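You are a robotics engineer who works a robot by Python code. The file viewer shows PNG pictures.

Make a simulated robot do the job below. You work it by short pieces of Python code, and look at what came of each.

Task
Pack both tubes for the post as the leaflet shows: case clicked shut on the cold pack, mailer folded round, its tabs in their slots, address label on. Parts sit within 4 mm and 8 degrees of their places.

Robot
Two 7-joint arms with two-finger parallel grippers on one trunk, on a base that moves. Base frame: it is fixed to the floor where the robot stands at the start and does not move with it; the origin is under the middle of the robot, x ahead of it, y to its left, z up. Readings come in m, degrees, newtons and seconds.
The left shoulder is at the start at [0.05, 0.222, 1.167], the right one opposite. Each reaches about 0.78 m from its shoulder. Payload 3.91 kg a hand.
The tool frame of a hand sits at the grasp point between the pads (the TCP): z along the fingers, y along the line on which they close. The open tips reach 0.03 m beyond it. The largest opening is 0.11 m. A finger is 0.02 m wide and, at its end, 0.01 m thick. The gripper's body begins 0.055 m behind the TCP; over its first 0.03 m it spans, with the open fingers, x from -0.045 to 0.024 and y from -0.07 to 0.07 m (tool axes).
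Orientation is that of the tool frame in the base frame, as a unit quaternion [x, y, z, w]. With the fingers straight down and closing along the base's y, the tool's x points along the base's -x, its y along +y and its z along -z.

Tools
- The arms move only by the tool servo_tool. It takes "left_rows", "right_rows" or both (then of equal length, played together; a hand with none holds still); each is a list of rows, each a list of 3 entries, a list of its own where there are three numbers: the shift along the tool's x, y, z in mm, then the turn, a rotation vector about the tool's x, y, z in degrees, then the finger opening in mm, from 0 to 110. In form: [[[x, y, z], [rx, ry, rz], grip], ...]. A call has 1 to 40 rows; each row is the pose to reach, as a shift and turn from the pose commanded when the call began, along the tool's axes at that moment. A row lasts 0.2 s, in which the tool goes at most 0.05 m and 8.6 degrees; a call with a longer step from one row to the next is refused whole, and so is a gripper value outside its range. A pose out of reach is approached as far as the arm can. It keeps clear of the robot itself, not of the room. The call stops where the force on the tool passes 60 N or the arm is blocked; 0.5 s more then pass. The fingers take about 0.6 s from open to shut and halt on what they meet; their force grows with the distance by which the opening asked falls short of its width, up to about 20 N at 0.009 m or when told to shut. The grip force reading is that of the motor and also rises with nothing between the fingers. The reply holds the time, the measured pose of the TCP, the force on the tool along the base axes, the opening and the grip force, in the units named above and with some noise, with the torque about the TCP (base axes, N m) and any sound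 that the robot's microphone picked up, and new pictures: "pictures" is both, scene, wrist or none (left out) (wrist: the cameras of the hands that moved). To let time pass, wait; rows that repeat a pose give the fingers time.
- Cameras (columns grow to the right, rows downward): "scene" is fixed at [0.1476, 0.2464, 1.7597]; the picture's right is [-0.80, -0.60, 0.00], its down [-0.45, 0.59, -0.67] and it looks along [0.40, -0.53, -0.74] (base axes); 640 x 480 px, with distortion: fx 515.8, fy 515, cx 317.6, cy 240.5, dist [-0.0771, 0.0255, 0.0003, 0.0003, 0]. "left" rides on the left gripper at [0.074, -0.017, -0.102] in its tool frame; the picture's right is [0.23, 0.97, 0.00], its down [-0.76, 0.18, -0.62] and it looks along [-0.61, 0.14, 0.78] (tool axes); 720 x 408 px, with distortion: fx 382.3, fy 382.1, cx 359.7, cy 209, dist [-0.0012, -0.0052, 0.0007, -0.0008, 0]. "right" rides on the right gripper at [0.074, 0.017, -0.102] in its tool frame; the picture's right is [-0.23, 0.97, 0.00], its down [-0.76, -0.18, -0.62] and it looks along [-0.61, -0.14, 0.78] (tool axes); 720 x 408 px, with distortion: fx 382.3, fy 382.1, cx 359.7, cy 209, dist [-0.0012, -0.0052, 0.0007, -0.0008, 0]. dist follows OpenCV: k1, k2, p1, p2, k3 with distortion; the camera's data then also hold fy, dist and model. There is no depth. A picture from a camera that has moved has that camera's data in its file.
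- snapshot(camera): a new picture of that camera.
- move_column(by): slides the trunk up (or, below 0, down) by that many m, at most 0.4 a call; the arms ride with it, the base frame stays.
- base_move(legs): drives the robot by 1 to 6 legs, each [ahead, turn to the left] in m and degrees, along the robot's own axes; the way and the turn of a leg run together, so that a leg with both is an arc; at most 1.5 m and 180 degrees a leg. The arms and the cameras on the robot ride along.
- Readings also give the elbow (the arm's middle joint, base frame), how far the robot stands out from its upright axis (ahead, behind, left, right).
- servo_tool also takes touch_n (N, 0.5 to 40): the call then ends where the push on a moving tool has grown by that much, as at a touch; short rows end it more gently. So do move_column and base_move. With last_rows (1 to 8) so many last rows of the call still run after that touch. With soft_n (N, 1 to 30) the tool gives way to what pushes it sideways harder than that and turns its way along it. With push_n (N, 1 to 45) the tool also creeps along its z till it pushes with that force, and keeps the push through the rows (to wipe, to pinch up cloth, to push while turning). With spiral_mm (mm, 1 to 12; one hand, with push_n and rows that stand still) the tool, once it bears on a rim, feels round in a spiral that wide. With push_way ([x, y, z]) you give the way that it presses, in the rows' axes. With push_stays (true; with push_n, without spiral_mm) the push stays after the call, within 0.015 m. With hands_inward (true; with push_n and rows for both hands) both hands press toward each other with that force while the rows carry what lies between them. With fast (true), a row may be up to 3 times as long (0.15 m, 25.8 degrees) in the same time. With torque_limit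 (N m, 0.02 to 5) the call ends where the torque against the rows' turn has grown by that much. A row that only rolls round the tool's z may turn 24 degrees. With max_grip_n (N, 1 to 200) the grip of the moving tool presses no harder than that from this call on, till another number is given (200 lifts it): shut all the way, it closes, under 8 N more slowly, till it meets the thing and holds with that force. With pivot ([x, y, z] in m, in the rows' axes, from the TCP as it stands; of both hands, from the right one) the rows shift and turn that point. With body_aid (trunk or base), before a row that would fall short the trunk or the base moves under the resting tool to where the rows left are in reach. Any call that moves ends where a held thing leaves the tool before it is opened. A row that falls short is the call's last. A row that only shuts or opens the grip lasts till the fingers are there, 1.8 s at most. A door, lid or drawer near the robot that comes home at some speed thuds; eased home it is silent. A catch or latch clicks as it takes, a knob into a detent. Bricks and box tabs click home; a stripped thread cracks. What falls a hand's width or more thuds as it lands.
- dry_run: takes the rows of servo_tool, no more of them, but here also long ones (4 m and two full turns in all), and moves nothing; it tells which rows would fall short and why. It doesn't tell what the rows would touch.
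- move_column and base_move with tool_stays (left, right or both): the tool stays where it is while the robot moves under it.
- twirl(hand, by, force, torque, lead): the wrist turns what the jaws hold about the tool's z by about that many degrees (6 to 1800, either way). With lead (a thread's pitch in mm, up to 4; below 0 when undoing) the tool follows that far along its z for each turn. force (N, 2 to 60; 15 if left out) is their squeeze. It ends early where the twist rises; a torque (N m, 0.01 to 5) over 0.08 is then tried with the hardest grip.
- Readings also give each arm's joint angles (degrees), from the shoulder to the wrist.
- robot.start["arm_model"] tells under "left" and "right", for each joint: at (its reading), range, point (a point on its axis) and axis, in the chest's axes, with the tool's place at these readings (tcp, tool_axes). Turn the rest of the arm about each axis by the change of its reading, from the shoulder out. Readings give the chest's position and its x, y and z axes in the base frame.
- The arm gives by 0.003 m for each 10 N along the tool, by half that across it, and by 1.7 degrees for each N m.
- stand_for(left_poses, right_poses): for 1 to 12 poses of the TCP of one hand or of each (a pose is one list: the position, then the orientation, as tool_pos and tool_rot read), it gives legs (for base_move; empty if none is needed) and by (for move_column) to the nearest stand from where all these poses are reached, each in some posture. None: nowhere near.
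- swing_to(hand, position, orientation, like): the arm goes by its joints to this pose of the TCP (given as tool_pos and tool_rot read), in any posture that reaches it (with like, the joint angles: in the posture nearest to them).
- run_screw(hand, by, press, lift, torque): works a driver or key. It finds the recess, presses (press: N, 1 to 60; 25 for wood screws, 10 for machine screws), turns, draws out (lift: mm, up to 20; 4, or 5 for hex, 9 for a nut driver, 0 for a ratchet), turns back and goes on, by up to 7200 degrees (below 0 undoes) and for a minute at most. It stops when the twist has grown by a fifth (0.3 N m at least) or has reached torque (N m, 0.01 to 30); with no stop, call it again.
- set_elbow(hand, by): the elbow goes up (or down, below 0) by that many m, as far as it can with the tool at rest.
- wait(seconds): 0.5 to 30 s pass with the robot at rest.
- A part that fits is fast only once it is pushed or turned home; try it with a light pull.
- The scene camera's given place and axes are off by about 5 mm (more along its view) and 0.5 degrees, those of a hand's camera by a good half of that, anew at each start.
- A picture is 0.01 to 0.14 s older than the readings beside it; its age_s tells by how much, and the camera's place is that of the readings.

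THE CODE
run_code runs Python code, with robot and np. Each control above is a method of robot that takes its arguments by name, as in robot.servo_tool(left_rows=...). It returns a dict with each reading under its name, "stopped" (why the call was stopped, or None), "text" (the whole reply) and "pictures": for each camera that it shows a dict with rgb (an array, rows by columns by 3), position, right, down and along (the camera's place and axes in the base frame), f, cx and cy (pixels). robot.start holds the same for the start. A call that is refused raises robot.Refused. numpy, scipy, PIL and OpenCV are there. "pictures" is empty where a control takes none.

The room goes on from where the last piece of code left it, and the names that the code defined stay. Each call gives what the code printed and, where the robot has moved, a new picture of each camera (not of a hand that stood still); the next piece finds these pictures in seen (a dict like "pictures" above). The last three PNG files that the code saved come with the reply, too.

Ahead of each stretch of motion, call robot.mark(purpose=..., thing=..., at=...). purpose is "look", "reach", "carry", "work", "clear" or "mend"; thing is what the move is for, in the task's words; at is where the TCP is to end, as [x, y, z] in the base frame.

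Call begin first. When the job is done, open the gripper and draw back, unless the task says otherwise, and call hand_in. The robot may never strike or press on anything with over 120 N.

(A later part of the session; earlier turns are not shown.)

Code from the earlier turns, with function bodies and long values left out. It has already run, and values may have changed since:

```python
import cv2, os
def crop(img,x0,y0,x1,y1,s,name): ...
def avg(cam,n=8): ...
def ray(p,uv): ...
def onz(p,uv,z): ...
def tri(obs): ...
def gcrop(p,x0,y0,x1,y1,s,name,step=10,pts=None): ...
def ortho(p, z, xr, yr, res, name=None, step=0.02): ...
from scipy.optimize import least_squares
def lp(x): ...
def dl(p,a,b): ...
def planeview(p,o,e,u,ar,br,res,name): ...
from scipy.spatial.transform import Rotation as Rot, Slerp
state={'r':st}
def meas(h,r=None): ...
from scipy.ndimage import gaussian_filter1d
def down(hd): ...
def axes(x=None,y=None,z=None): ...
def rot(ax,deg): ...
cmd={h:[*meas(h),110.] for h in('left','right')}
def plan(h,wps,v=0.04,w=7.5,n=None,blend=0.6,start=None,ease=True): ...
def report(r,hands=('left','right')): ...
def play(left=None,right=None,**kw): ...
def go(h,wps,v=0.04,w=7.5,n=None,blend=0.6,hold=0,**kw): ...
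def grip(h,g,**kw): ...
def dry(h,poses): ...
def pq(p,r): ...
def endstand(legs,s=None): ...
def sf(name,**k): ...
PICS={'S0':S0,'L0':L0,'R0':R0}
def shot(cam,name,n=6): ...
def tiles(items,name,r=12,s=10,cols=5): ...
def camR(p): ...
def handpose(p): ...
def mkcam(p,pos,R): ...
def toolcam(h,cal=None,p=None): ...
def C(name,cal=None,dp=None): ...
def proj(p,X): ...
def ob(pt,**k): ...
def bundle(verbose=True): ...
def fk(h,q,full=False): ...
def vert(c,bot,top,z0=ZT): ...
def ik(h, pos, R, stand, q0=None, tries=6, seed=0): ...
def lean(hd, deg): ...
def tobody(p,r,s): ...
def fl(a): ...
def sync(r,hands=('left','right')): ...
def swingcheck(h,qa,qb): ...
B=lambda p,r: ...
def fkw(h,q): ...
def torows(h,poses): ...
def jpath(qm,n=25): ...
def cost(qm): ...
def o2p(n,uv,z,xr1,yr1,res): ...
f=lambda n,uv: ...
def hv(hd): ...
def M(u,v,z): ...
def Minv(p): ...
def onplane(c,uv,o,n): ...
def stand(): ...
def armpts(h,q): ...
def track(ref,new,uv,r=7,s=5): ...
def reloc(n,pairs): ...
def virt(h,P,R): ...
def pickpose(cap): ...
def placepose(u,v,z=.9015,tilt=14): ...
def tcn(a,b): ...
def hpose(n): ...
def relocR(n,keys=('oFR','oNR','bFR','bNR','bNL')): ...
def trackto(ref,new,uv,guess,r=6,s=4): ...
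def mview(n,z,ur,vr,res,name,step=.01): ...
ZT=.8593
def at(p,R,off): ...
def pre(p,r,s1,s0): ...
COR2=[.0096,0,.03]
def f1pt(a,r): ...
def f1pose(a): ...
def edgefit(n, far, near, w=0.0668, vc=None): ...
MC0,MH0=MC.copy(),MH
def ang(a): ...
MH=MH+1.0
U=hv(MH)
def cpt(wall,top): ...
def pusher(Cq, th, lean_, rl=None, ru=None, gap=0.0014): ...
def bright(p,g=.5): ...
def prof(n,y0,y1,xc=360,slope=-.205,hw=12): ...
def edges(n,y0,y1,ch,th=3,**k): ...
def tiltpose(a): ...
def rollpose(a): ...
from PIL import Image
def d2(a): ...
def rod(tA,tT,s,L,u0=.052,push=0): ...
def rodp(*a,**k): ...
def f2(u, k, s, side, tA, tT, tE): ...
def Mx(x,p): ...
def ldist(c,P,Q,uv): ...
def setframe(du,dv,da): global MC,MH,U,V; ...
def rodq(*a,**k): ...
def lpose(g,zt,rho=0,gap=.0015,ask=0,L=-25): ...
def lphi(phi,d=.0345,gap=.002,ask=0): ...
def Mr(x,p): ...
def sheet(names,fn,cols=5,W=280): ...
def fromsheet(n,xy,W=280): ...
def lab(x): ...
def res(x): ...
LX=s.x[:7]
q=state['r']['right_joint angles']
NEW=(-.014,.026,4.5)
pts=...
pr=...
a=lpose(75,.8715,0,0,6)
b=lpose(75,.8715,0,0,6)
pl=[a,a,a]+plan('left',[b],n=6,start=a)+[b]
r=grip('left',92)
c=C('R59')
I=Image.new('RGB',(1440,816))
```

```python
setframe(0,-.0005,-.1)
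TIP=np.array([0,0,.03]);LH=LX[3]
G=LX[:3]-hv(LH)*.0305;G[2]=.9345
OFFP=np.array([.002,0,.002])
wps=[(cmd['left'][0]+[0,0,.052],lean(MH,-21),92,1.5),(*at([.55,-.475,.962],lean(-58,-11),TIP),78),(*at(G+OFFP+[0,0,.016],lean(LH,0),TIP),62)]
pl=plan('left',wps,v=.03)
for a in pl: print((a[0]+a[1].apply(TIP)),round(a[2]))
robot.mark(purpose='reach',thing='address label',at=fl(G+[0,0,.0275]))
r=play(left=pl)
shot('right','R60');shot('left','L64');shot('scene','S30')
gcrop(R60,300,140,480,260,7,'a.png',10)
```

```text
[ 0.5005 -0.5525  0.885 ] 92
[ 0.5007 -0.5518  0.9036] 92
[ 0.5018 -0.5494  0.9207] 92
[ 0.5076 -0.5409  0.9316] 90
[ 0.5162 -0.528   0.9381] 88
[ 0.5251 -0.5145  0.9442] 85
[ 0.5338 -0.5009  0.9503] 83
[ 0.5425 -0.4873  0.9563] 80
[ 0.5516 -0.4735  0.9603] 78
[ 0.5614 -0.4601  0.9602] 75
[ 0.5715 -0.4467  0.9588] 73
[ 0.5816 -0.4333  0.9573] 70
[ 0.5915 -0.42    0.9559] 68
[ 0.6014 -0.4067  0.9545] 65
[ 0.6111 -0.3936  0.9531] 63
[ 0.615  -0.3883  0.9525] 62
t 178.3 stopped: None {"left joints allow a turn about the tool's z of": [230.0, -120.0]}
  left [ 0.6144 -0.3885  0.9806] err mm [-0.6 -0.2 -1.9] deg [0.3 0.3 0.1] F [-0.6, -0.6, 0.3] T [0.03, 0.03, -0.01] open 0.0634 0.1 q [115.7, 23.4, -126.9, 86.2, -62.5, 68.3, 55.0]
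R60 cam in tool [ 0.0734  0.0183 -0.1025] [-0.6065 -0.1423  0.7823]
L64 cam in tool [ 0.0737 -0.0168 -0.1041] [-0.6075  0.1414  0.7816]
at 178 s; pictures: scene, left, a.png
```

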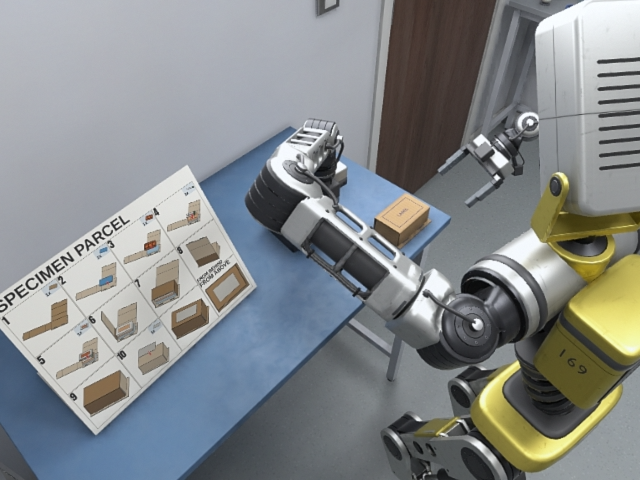

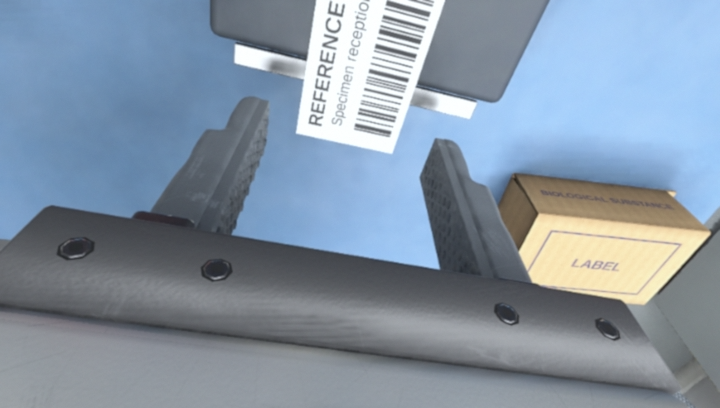

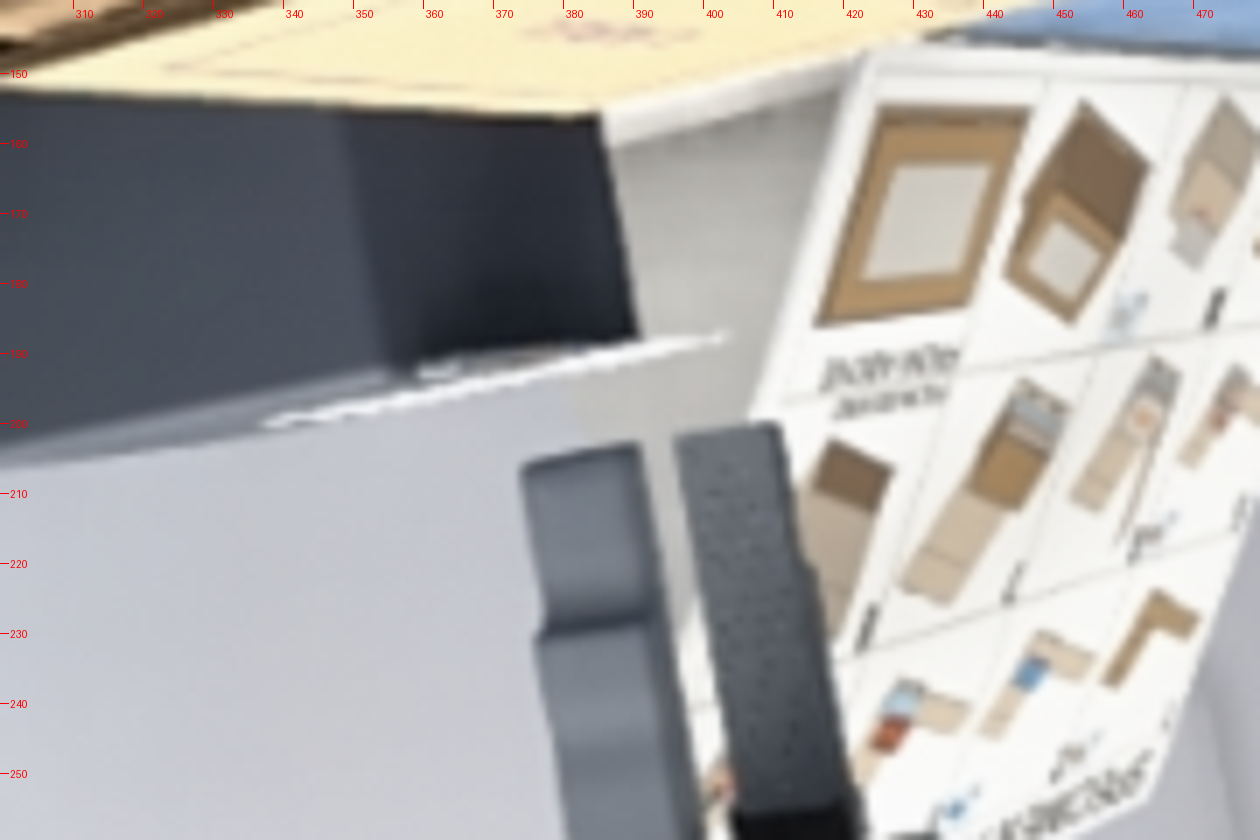

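```python
gcrop(L64,220,0,500,180,4.5,'a.png',20)
def subedge(p,a,b,n=25,w=4,ch=0,sign=None):
    img=p['rgb'][...,ch].astype(np.float32);a=np.array(a,float);b=np.array(b,float);t=(b-a)/np.linalg.norm(b-a);nn=np.array([-t[1],t[0]]);out=[]
    ss=np.arange(-w,w+.01,.1)
    for k in np.linspace(.08,.92,n):
        q=a+(b-a)*k+ss[:,None]*nn;v=cv2.remap(img,q[:,0].astype(np.float32)[None],q[:,1].astype(np.float32)[None],cv2.INTER_CUBIC)[0]
        g=np.abs(gaussian_filter1d(v,5,order=1));out.append(q[g.argmax()])
    out=np.array(out,np.float32);vx,vy,x0,y0=cv2.fitLine(out,cv2.DIST_HUBER,0,.01,.01).ravel();return np.array([x0,y0]),np.array([vx,vy])
def xl(l1,l2): t=np.linalg.solve(np.stack([l1[1],-l2[1]],1),l2[0]-l1[0]);return l1[0]+t[0]*l1[1]
e1=subedge(L64,(296,133),(316,2));e2=subedge(L64,(296,133),(392,153));e3=subedge(L64,(392,153),(445,2))
c=C('L64');top=(np.array([0,2.]),np.array([1.,0]))
uv=[xl(e1,e2),xl(e2,e3),xl(e1,top),xl(e3,top),(236,64),(470,118)];print(np.round(uv,1))
P,R=handpose(L64)
for z in(.9335,.9345,.9355):
    w=np.array([onz(c,p,z)[0] for p in uv]);t=R.inv().apply(w-P);print(z,t.round(4).tolist(),'width',np.linalg.norm(w[0]-w[1]))
print(P,meas('left')[0])
```

```text
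[[295.3 133.1]
 [392.1 153.8]
 [315.1   2. ]
 [444.2   2. ]
 [236.   64. ]
 [470.  118. ]]
0.9335 [[-0.0114, -0.0225, 0.0482], [-0.0115, 0.0224, 0.0481], [0.0424, -0.0224, 0.0479], [0.0532, 0.0227, 0.0477], [0.0134, -0.0492, 0.0481], [0.0135, 0.0501, 0.0478]] width 0.044836868052823414
0.9345 [[-0.0108, -0.0224, 0.0472], [-0.011, 0.0221, 0.0471], [0.0426, -0.0223, 0.0469], [0.0534, 0.0225, 0.0467], [0.0138, -0.0489, 0.0471], [0.0139, 0.0497, 0.0468]] width 0.04454450869272085
0.9355 [[-0.0103, -0.0224, 0.0462], [-0.0104, 0.0219, 0.0461], [0.0428, -0.0223, 0.0459], [0.0535, 0.0222, 0.0457], [0.0141, -0.0487, 0.0461], [0.0143, 0.0493, 0.0458]] width 0.044252149332618285
[ 0.614  -0.3886  0.9816] [ 0.6144 -0.3885  0.9806]
at 178 s; pictures: a.png
```

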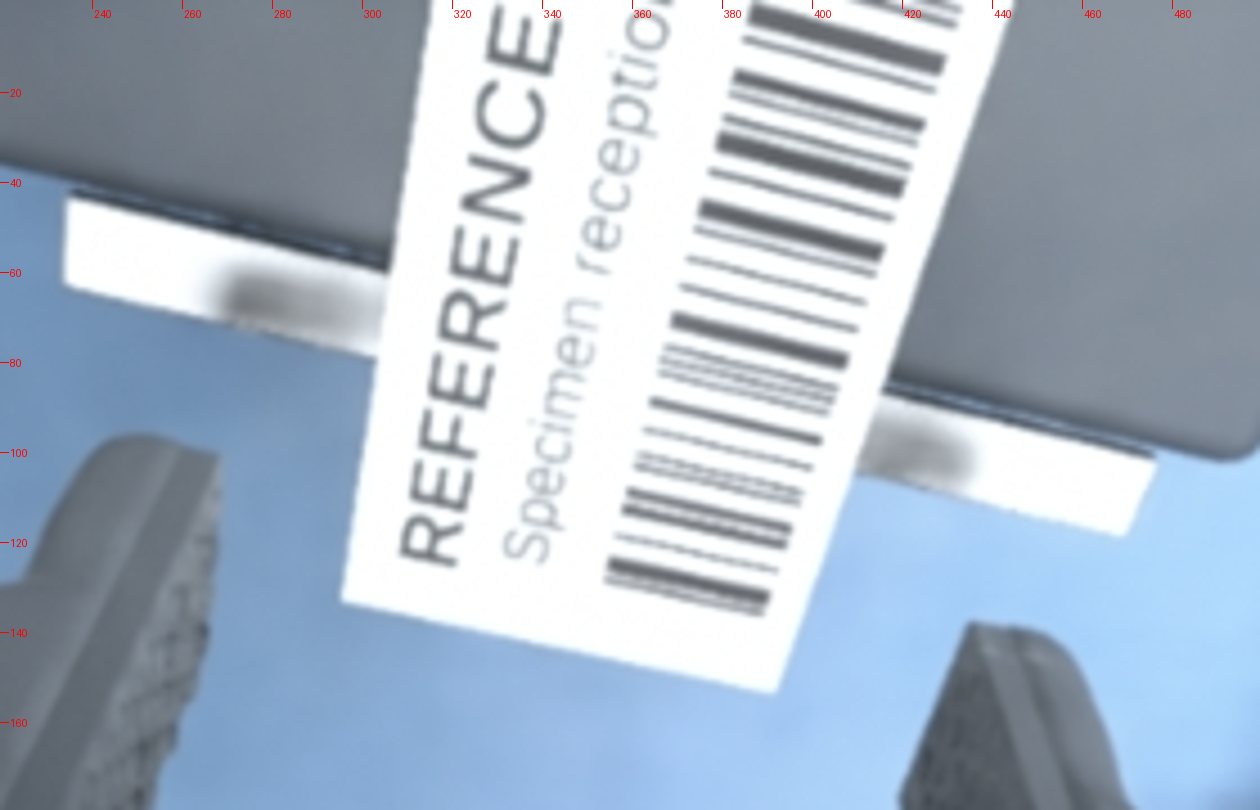

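```python
P0=cmd['left'][0]+[0,0,-.0195]-.0007*hv(LH)
r=go('left',[(P0,None,53)],n=5)
shot('right','R61',12);shot('left','L65')
gcrop(R61,340,165,440,235,12,'a.png',10)
def labtool(name,a,b,c_,d,w=.0448):
    p=PICS[name];e1=subedge(p,a,c_);e2=subedge(p,a,b);e3=subedge(p,b,d);uv=[xl(e1,e2),xl(e2,e3)];cam=virt('left',np.zeros(3),Rot.identity())
    def pts(x): 
        R=Rot.from_euler('xyz',x[3:],degrees=True);return x[:3]+R.apply([[0,-w/2,0],[0,w/2,0],[.04,-w/2,0],[.04,w/2,0]])
    def res(x):
        X=pts(x);return np.r_[(proj(cam,X[:2])-uv).ravel(),ldist(cam,X[0],X[2],xl(e1,top)),ldist(cam,X[1],X[3],xl(e3,top)),x[3]/2,x[4]/20]
    s=least_squares(res,[-.01,0,.028,0,0,0],x_scale=[.001]*3+[1]*3);print('label in tool',s.x,np.round(uv,1).tolist(),s.fun.round(1));return s.x
```

```text
t 179.5 stopped: None {"left joints allow a turn about the tool's z of": [230.0, -120.0]}
  left [ 0.6137 -0.3889  0.9617] err mm [-0.6 -0.8 -1.3] deg [0.4 0.3 0.1] F [-0.3, 0.1, 0.5] T [0.0, -0.03, -0.02] open 0.0535 0.1 q [112.9, 23.6, -126.4, 86.4, -65.0, 67.0, 56.2]
R61 cam in tool [ 0.0735  0.0182 -0.1026] [-0.6066 -0.142   0.7822]
L65 cam in tool [ 0.073  -0.0176 -0.1017] [-0.6075  0.1406  0.7818]
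at 180 s; pictures: scene, left, a.png
```

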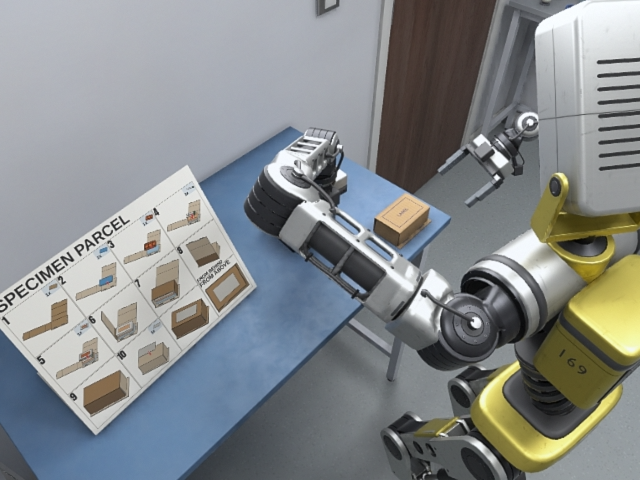

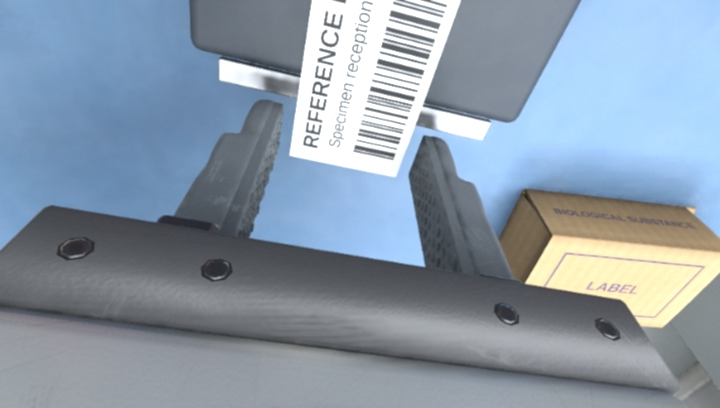

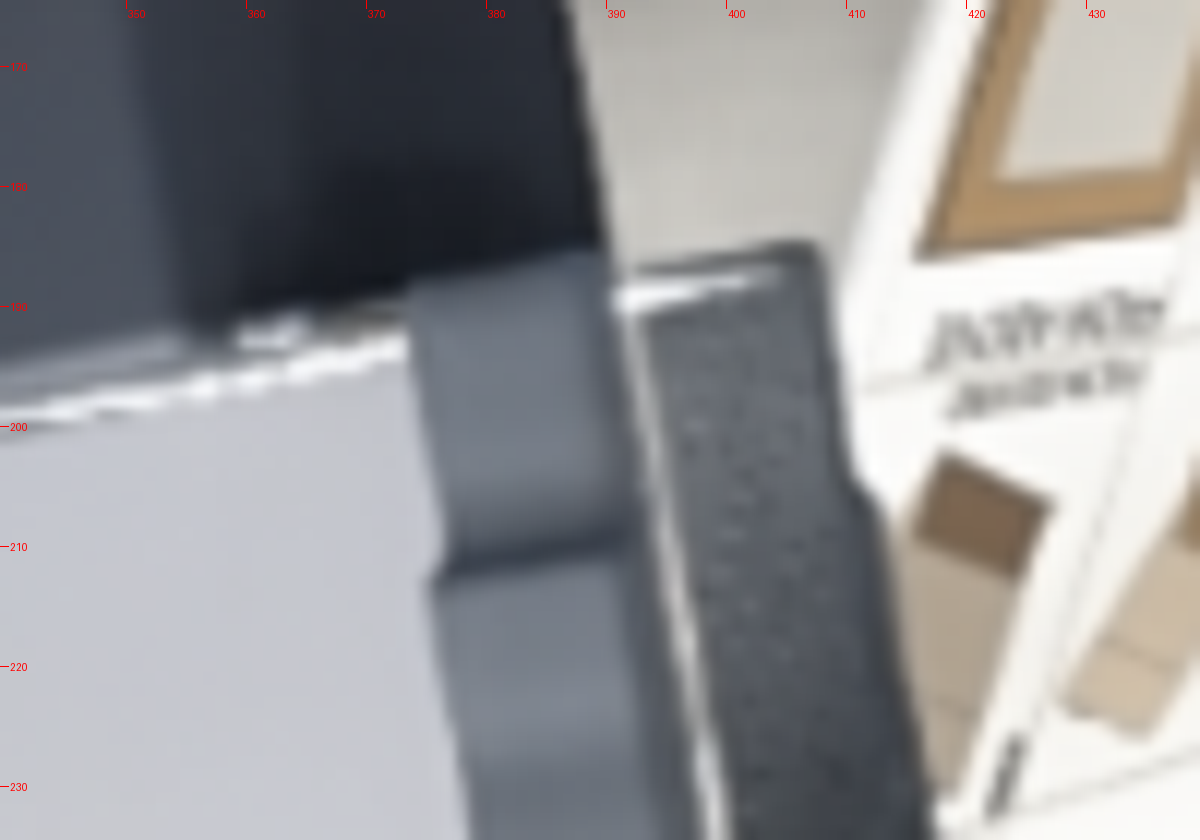

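```python
x0=labtool('L65',(289,155),(397,177),(311,2),(460,2))
P,R,_=cmd['left']
r=play(left=[(P,R,48),(P,R,42),(P,R,42),(P,R,42)])
shot('right','R62',12);shot('left','L66')
gcrop(R62,325,165,425,235,12,'a.png',10)
gcrop(L66,220,0,500,200,4.5,'b.png',20)
```

```text
label in tool [-0.0107 -0.0002  0.0276  0.0148  1.0118  0.1611] [[288.70001220703125, 155.5], [395.70001220703125, 177.10000610351562]] [-0.  -0.   0.   0.  -0.   0.   0.   0.1]
t 180.9 stopped: None {'left_mean force': [0.27, 0.8, 0.03], 'right_mean force': [-0.23, 0.02, -0.1], "left joints allow a turn about the tool's z of": [230.0, -120.0]}
  left [ 0.6138 -0.3886  0.9615] err mm [-0.5 -0.5 -1.5] deg [ 0.4  0.3 -0.1] F [0.2, 1.1, 0.6] T [0.04, -0.01, -0.01] open 0.044 3.1 q [113.0, 23.6, -126.4, 86.4, -65.0, 67.0, 56.1]
R62 cam in tool [ 0.0735  0.0182 -0.1026] [-0.6063 -0.1421  0.7824]
L66 cam in tool [ 0.073  -0.0177 -0.1017] [-0.6075  0.1408  0.7818]
at 181 s; pictures: scene, left, a.png, b.png
```

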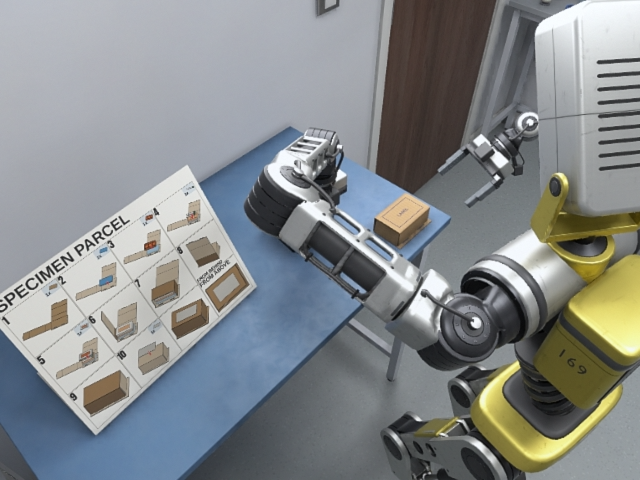

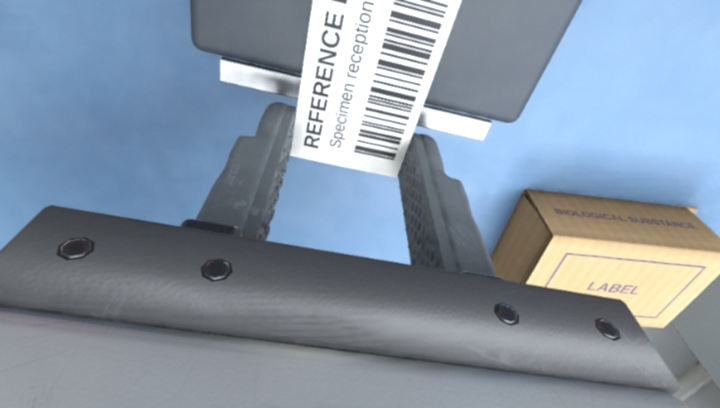

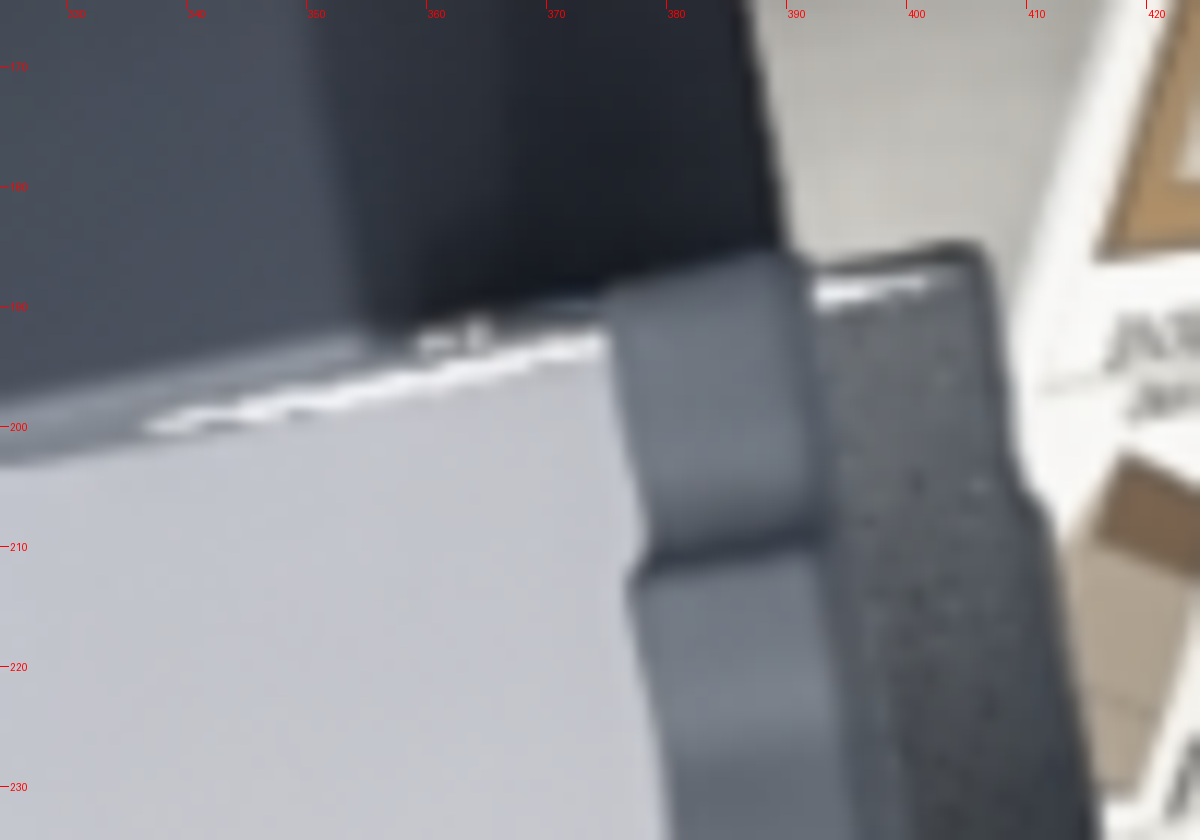

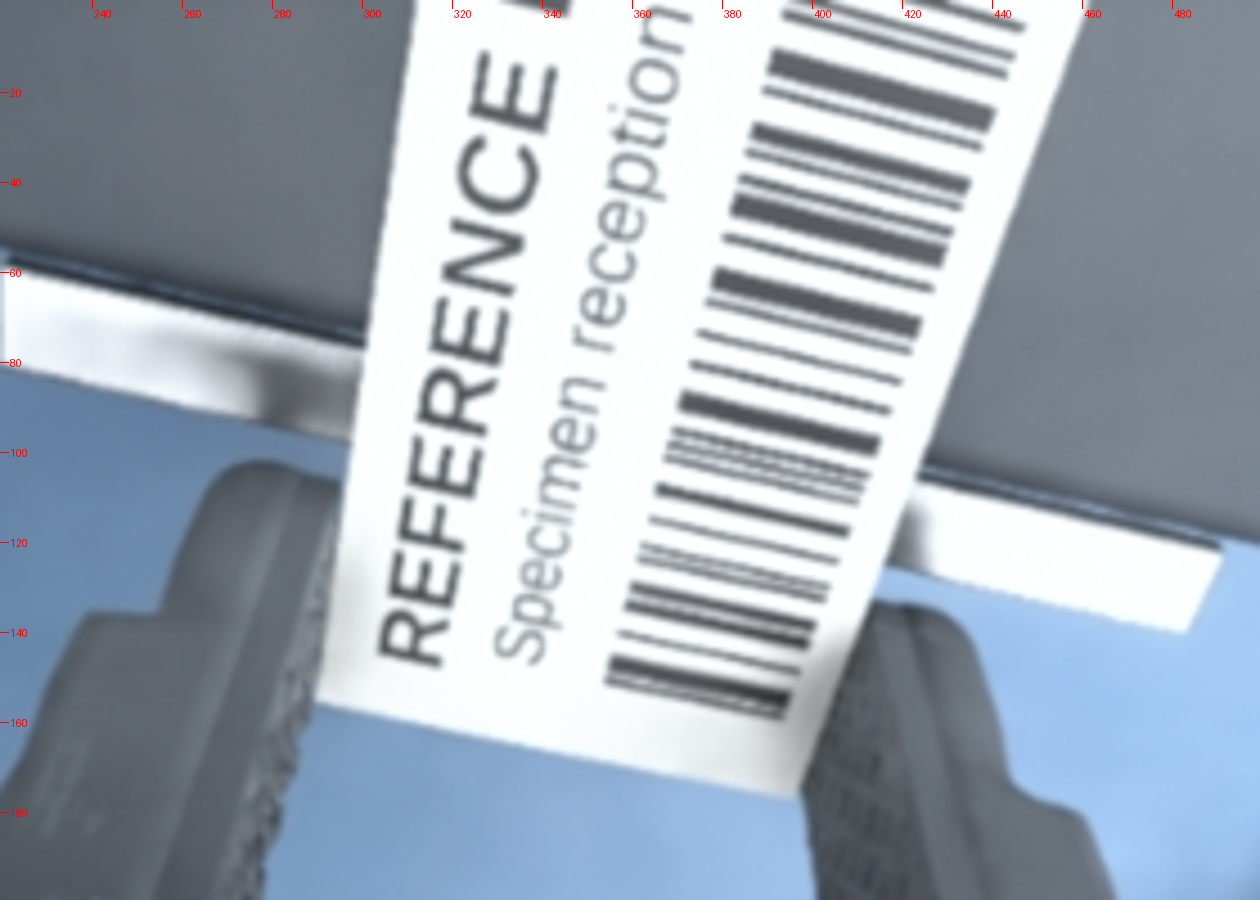

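```python
P,R,_=cmd['left']
pl=[(P,R,38.5)]+plan('left',[(P-.010*hv(LH)+[0,0,.002],None,38.5),(P-.022*hv(LH)+[0,0,.010],None,38.5)],v=.005,start=(P,R,38.5))
robot.mark(purpose='carry',thing='address label',at=fl(M(-.0293,0,.936)))
r=play(left=pl,touch_n=8)
shot('right','R63',12);shot('left','L67')
gcrop(R63,335,165,445,235,11,'a.png',10)
```

```text
t 182.5 stopped: stopped in row 4 (left hand): the force on the tool changed by as much as was asked; the commanded pose now lies on the row's line, as far along as the tool got {"left joints allow a turn about the tool's z of": [230.0, -120.0], 'stopped in row 4 (left hand)': "the force on the tool changed by as much as was asked; the commanded pose now lies on the row's line, as far along as the tool got"}
  left [ 0.6094 -0.3876  0.9615] err mm [0. 0. 0.] deg [0. 0. 0.] F [-0.5, -0.2, -0.6] T [-0.05, -0.01, 0.01] open 0.0379 0.3 q [113.4, 23.8, -126.5, 87.5, -65.7, 66.5, 57.0]
R63 cam in tool [ 0.0734  0.0183 -0.1025] [-0.6065 -0.1421  0.7823]
L67 cam in tool [ 0.0756 -0.0167 -0.1027] [-0.6076  0.1413  0.7816]
at 182 s; pictures: scene, left, a.png
```

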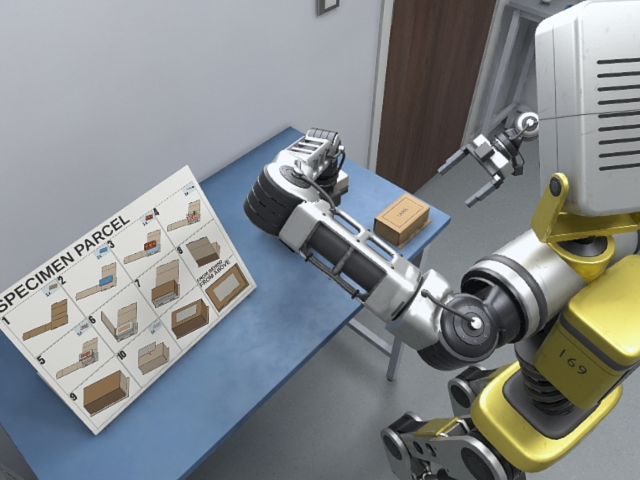

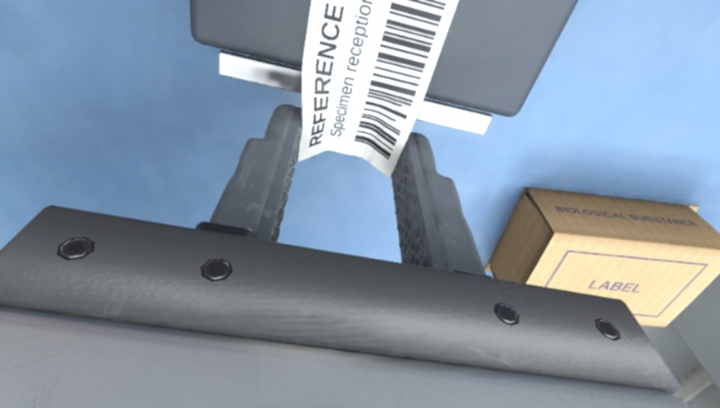

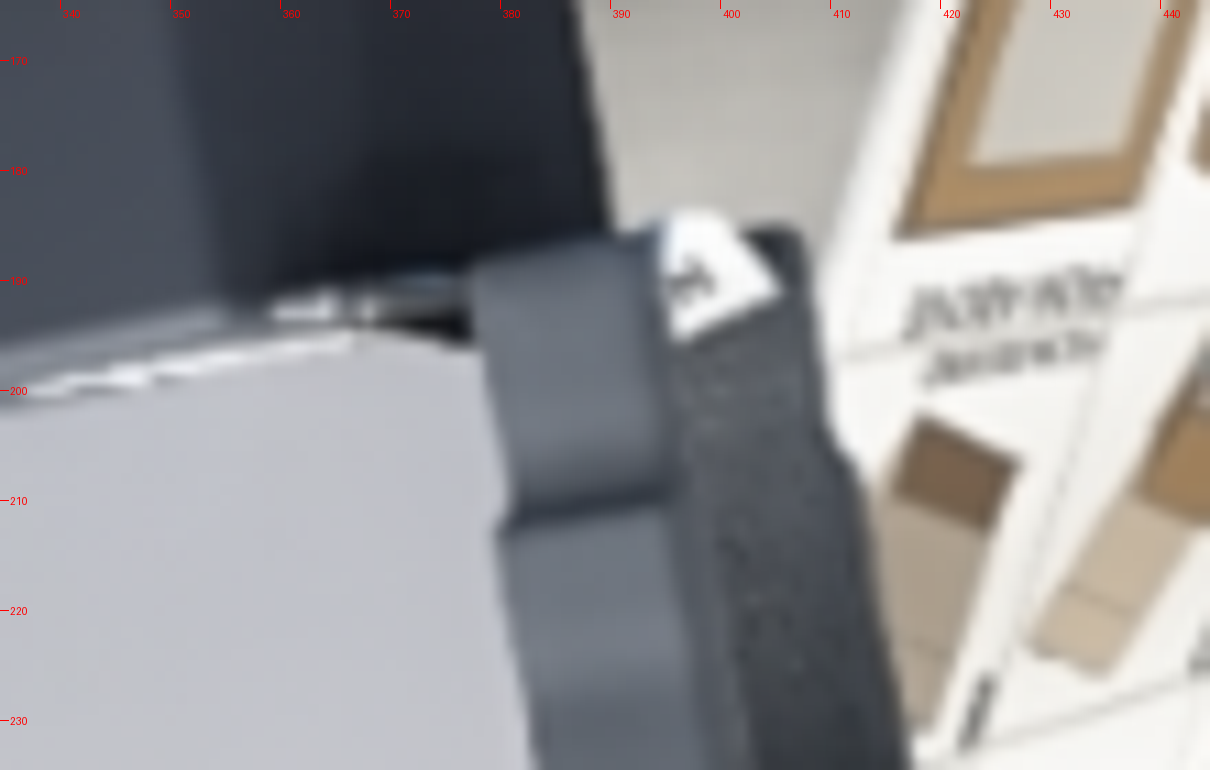

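```python
robot.mark(purpose='mend',thing='address label',at=fl(cmd['left'][0]))
P,R,_=cmd['left']
r=play(left=[(P,R,56),(P,R,56)])
shot('right','R64',12);shot('left','L68')
gcrop(R64,335,165,445,235,11,'a.png',10)
gcrop(L68,200,0,520,200,4,'b.png',20)
gcrop(L67,200,0,520,200,4,'c.png',20)
```

```text
t 183.2 stopped: None {'left_mean force': [0.02, -0.13, 0.01], 'right_mean force': [0.01, 0.27, 0.01], "left joints allow a turn about the tool's z of": [230.0, -120.0]}
  left [ 0.6114 -0.389   0.9605] err mm [ 2.  -1.4 -1. ] deg [0. 0. 0.] F [0.3, -0.1, 0.6] T [0.01, -0.05, -0.01] open 0.056 0.0 q [113.2, 23.8, -126.5, 87.5, -65.8, 66.4, 57.0]
R64 cam in tool [ 0.0734  0.0183 -0.1025] [-0.6065 -0.1421  0.7823]
L68 cam in tool [ 0.0738 -0.0181 -0.1018] [-0.6066  0.1429  0.7821]
at 183 s; pictures: scene, left, a.png, b.png, c.png
```

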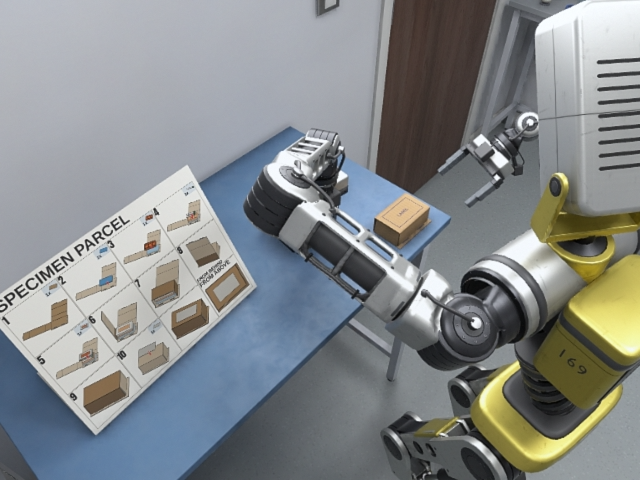

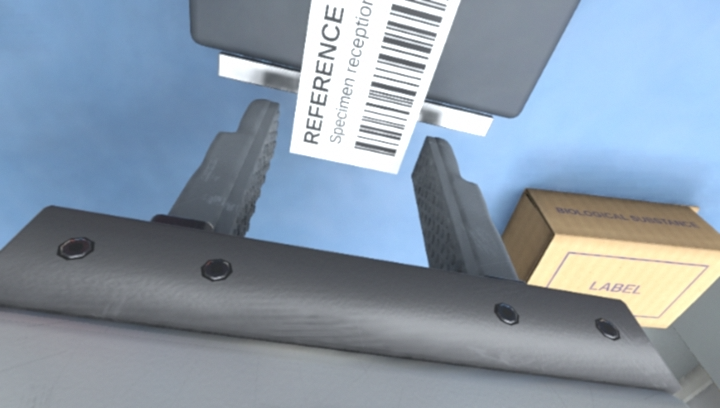

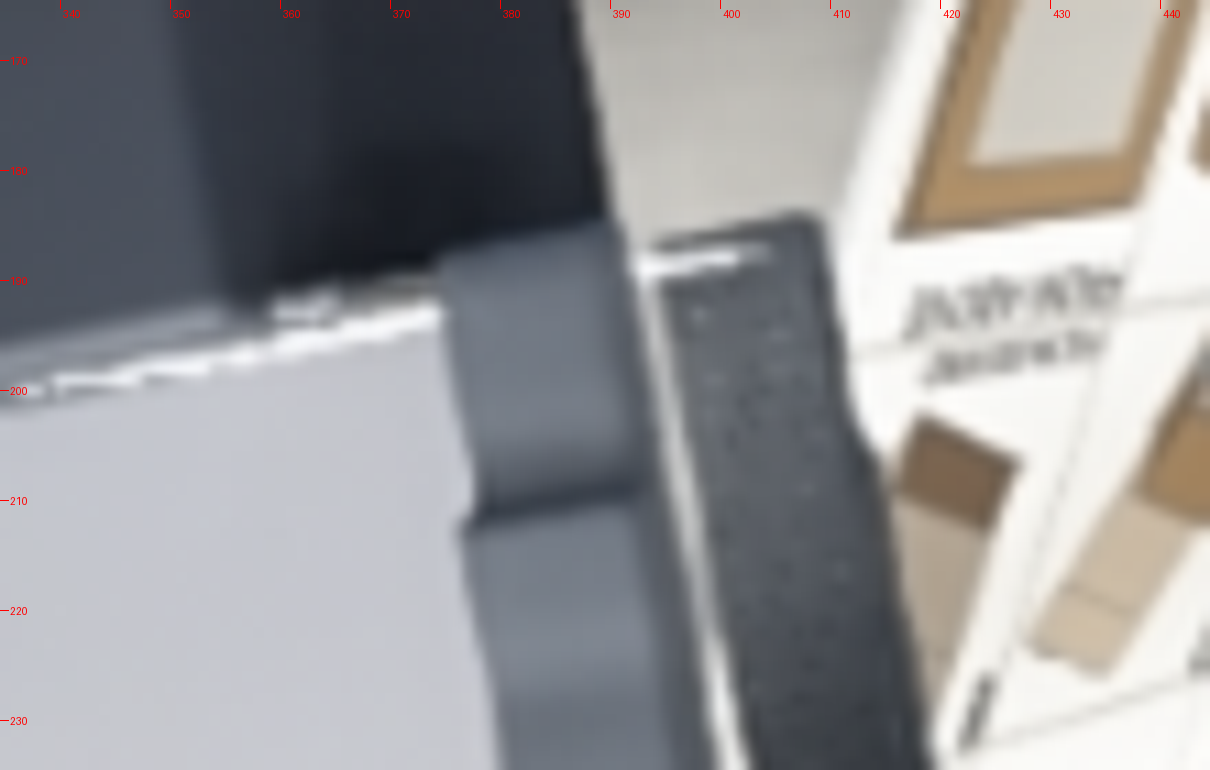

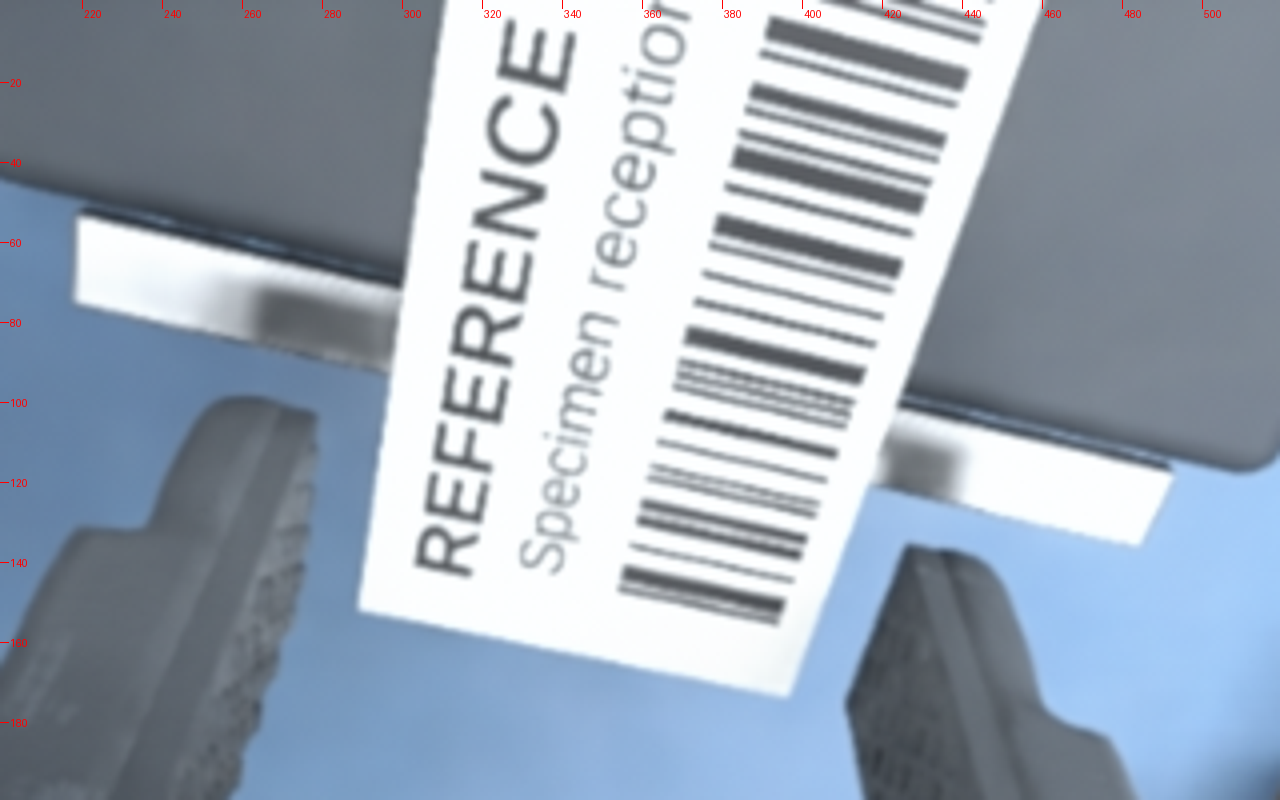

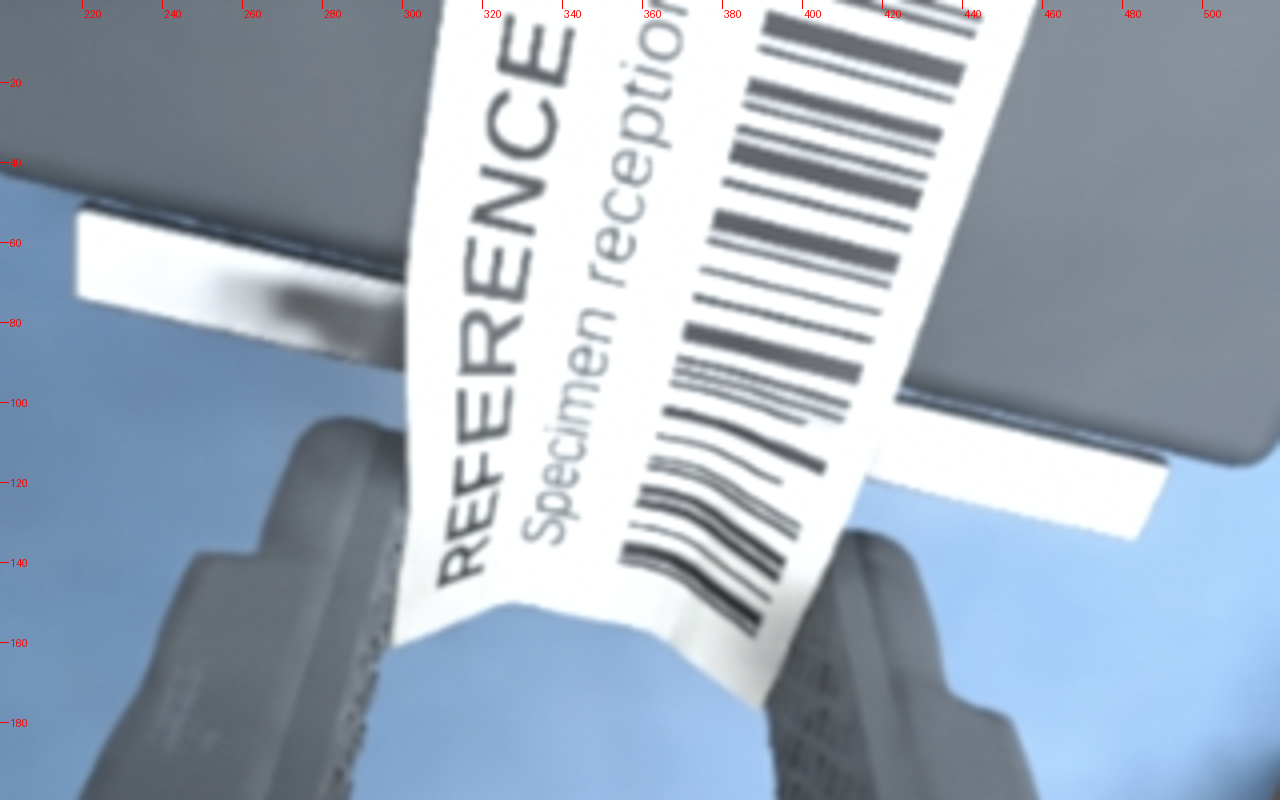

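```python
def flat(hd,al,sg=1):
    a=np.radians(al);z=hv(hd)*np.cos(a)+np.array([0,0,-np.sin(a)]);x=sg*hv(hd-90);return Rot.from_matrix(np.stack([x,np.cross(z,x),z],1))
E0=LX[:3]-hv(LH)*.040;E0[2]=.9345
q0=state['r']['left_joint angles'];print(stand())
for sg in(1,-1):
  for al in(15,25,35,45):
    e,q=ik('left',*at(E0+hv(LH)*.019,flat(LH,al,sg),TIP),stand(),q0=q0)
    e2,q2=ik('left',*at(E0-hv(LH)*.02+[0,0,.01],flat(LH,al,sg),TIP),stand(),q0=q)
    e3,q3=ik('left',*at(M(-.015,0,.935),flat(MH,al,sg),TIP),stand(),q0=q)
    print(sg,al,e,q,e2,q2,e3,q3)
    if sg==1:print('   ',armpts('left',q).round(3).tolist())
```

```text
(0.1041, -0.3572, -18.3, 1.1601)
1 15 19.1 [ 107.   11. -143.  122. -160.   94.   55.] 13.2 [ 107.    9. -143.  130. -160.  102.   58.] 0.0 [  79.   40. -110.  106. -152.  -11.  -47.]
    [[0.201, -0.223, 1.16], [0.221, -0.162, 1.16], [0.306, -0.172, 1.186], [0.507, -0.209, 1.231], [0.489, -0.265, 1.157], [0.414, -0.364, 1.006], [0.466, -0.372, 0.99]]
1 25 0.5 [ 111.   17. -143.  125. -160.   82.   51.] 0.0 [ 111.   16. -141.  132. -159.   90.   53.] 0.0 [  93.   36. -120.  108. -158.   -5.  -32.]
    [[0.201, -0.223, 1.16], [0.221, -0.162, 1.16], [0.305, -0.162, 1.191], [0.506, -0.176, 1.248], [0.493, -0.236, 1.177], [0.427, -0.346, 1.029], [0.476, -0.357, 1.005]]
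1 35 0.0 [ 116.   19. -141.  124. -149.   70.   45.] 0.0 [ 117.   20. -139.  132. -148.   77.   47.] 0.0 [ 108.   27. -133.  109. -150.   -4.  -26.]
    [[0.201, -0.223, 1.16], [0.221, -0.162, 1.16], [0.303, -0.158, 1.197], [0.498, -0.164, 1.271], [0.494, -0.229, 1.203], [0.445, -0.352, 1.059], [0.488, -0.363, 1.028]]
1 45 0.0 [ 117.   25. -135.  121. -136.   63.   29.] 0.0 [ 118.   26. -133.  129. -136.   69.   33.] 0.0 [  92.   33. -106.  108.  -88.   31.  -97.]
    [[0.201, -0.223, 1.16], [0.221, -0.162, 1.16], [0.302, -0.149, 1.197], [0.496, -0.134, 1.273], [0.501, -0.209, 1.216], [0.47, -0.357, 1.092], [0.508, -0.366, 1.053]]
-1 15 0.0 [  85.   32. -123.  123.   -5.  -95.   29.] 0.0 [  84.   32. -122.  131.   -6. -104.   28.] 0.0 [ 103.   25. -143.  106.  -96.  -34.   95.]
-1 25 0.0 [ 110.   18. -142.  125.   19.  -83.   50.] 0.0 [ 110.   17. -141.  133.   21.  -90.   52.] 0.0 [  93.   36. -120.  108.   21.    5.  -30.]
-1 35 0.0 [ 118.   18. -143.  124.   31.  -69.   47.] 0.0 [ 121.   16. -143.  132.   33.  -74.   51.] 0.0 [ 108.   27. -133.  109.   30.    4.  -27.]
-1 45 0.0 [  61.   38.  -73.  121. -155.   92.  168.] 0.0 [  56.   37.  -68.  129. -157.  101.  168.] 0.0 [  47.   24.  -51.  108. -112.   71.   74.]
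at 183 s; pictures: none, as the robot has not moved
```

```python
OFFP=np.array([.0005,.0005,.0015])
def LP(x,z,R,g,y=0): return (*at(E0+hv(LH)*x/1000+hv(LH+90)*y/1000+[0,0,z/1000]+OFFP,R,TIP),g)
for al in(30,35,40):
    Rf=flat(LH,al);R0_=cmd['left'][1];sl=Slerp([0,1],Rot.concatenate([R0_,Rf]))
    wps=[LP(-14,6,R0_,56),LP(-36,12,sl(.35),40),LP(-30,6,sl(.8),28),LP(-12,0,Rf,28)]
    pl=plan('left',wps,v=.015,w=8)
    ext=[LP(23,-1,Rf,28),LP(21,6,Rf,0),LP(58,68,flat(LH,45),0),(*at(M(-.012,0,.965),flat(MH,42),TIP),0),(*at(M(-.018,0,.922),flat(MH,42),TIP),0)]
    print(al,len(pl));dry('left',pl+ext)
```

```text
30 16
every row is in reach
35 16
every row is in reach
40 16
every row is in reach
at 183 s; pictures: scene
```

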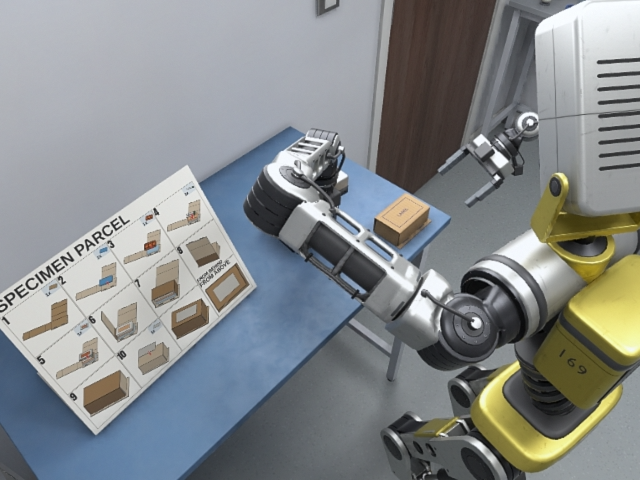

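```python
AL=33;Rf=flat(LH,AL);R0_=cmd['left'][1];sl=Slerp([0,1],Rot.concatenate([R0_,Rf]))
wps=[LP(-14,4,R0_,56),LP(-33,8,sl(.35),40),LP(-27,4,sl(.8),28),LP(-16,0,Rf,28)]
pl=plan('left',wps,v=.015,w=8)
def fing(P,R,g): return P+R.apply([[x,s*(g/2000+y),z] for x in(-.0096,0,.0096) for s in(-1,1) for y in(0,.011) for z in(.03,.02,.01,0)])
for p in pl:
    d=fing(*p)-E0;x,y,z=d@hv(LH),d@hv(LH+90),d[:,2]
    print(round(1000*np.sqrt(np.minimum(x,0)**2+np.maximum(abs(y)-.0225,0)**2+z**2).min(),1),end=' ')
robot.mark(purpose='reach',thing='address label',at=fl(LP(21,5,Rf,0)[0]))
r=play(left=pl)
shot('right','R65',12);shot('left','L69')
gcrop(R65,335,155,475,255,9,'a.png',10)
def tipx():
    P,R=meas('left');d=P+R.apply(TIP)-E0;print('tip in label frame',np.round(1000*np.array([d@hv(LH),d@hv(LH+90),d[2]]),1))
tipx()
```

```text
5.3 6.9 10.4 13.3 16.9 20.7 23.0 23.0 22.7 22.5 22.4 22.4 21.4 19.0 16.5 15.5 t 187.0 stopped: None {"left joints allow a turn about the tool's z of": [230.0, -150.0]}
  left [ 0.5657 -0.3773  0.9511] err mm [ 1.6 -0.7 -1.2] deg [ 0.   0.2 -0.1] F [0.6, -0.2, -0.3] T [0.01, -0.01, -0.01] open 0.028 0.0 q [112.2, 22.1, -137.4, 130.6, -152.6, 80.2, 44.4]
R65 cam in tool [ 0.0735  0.0182 -0.1026] [-0.6064 -0.142   0.7823]
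L69 cam in tool [ 0.0736 -0.0185 -0.1027] [-0.6088  0.1405  0.7806]
tip in label frame [-14.    0.2   0.2]
at 187 s; pictures: scene, left, a.png
```

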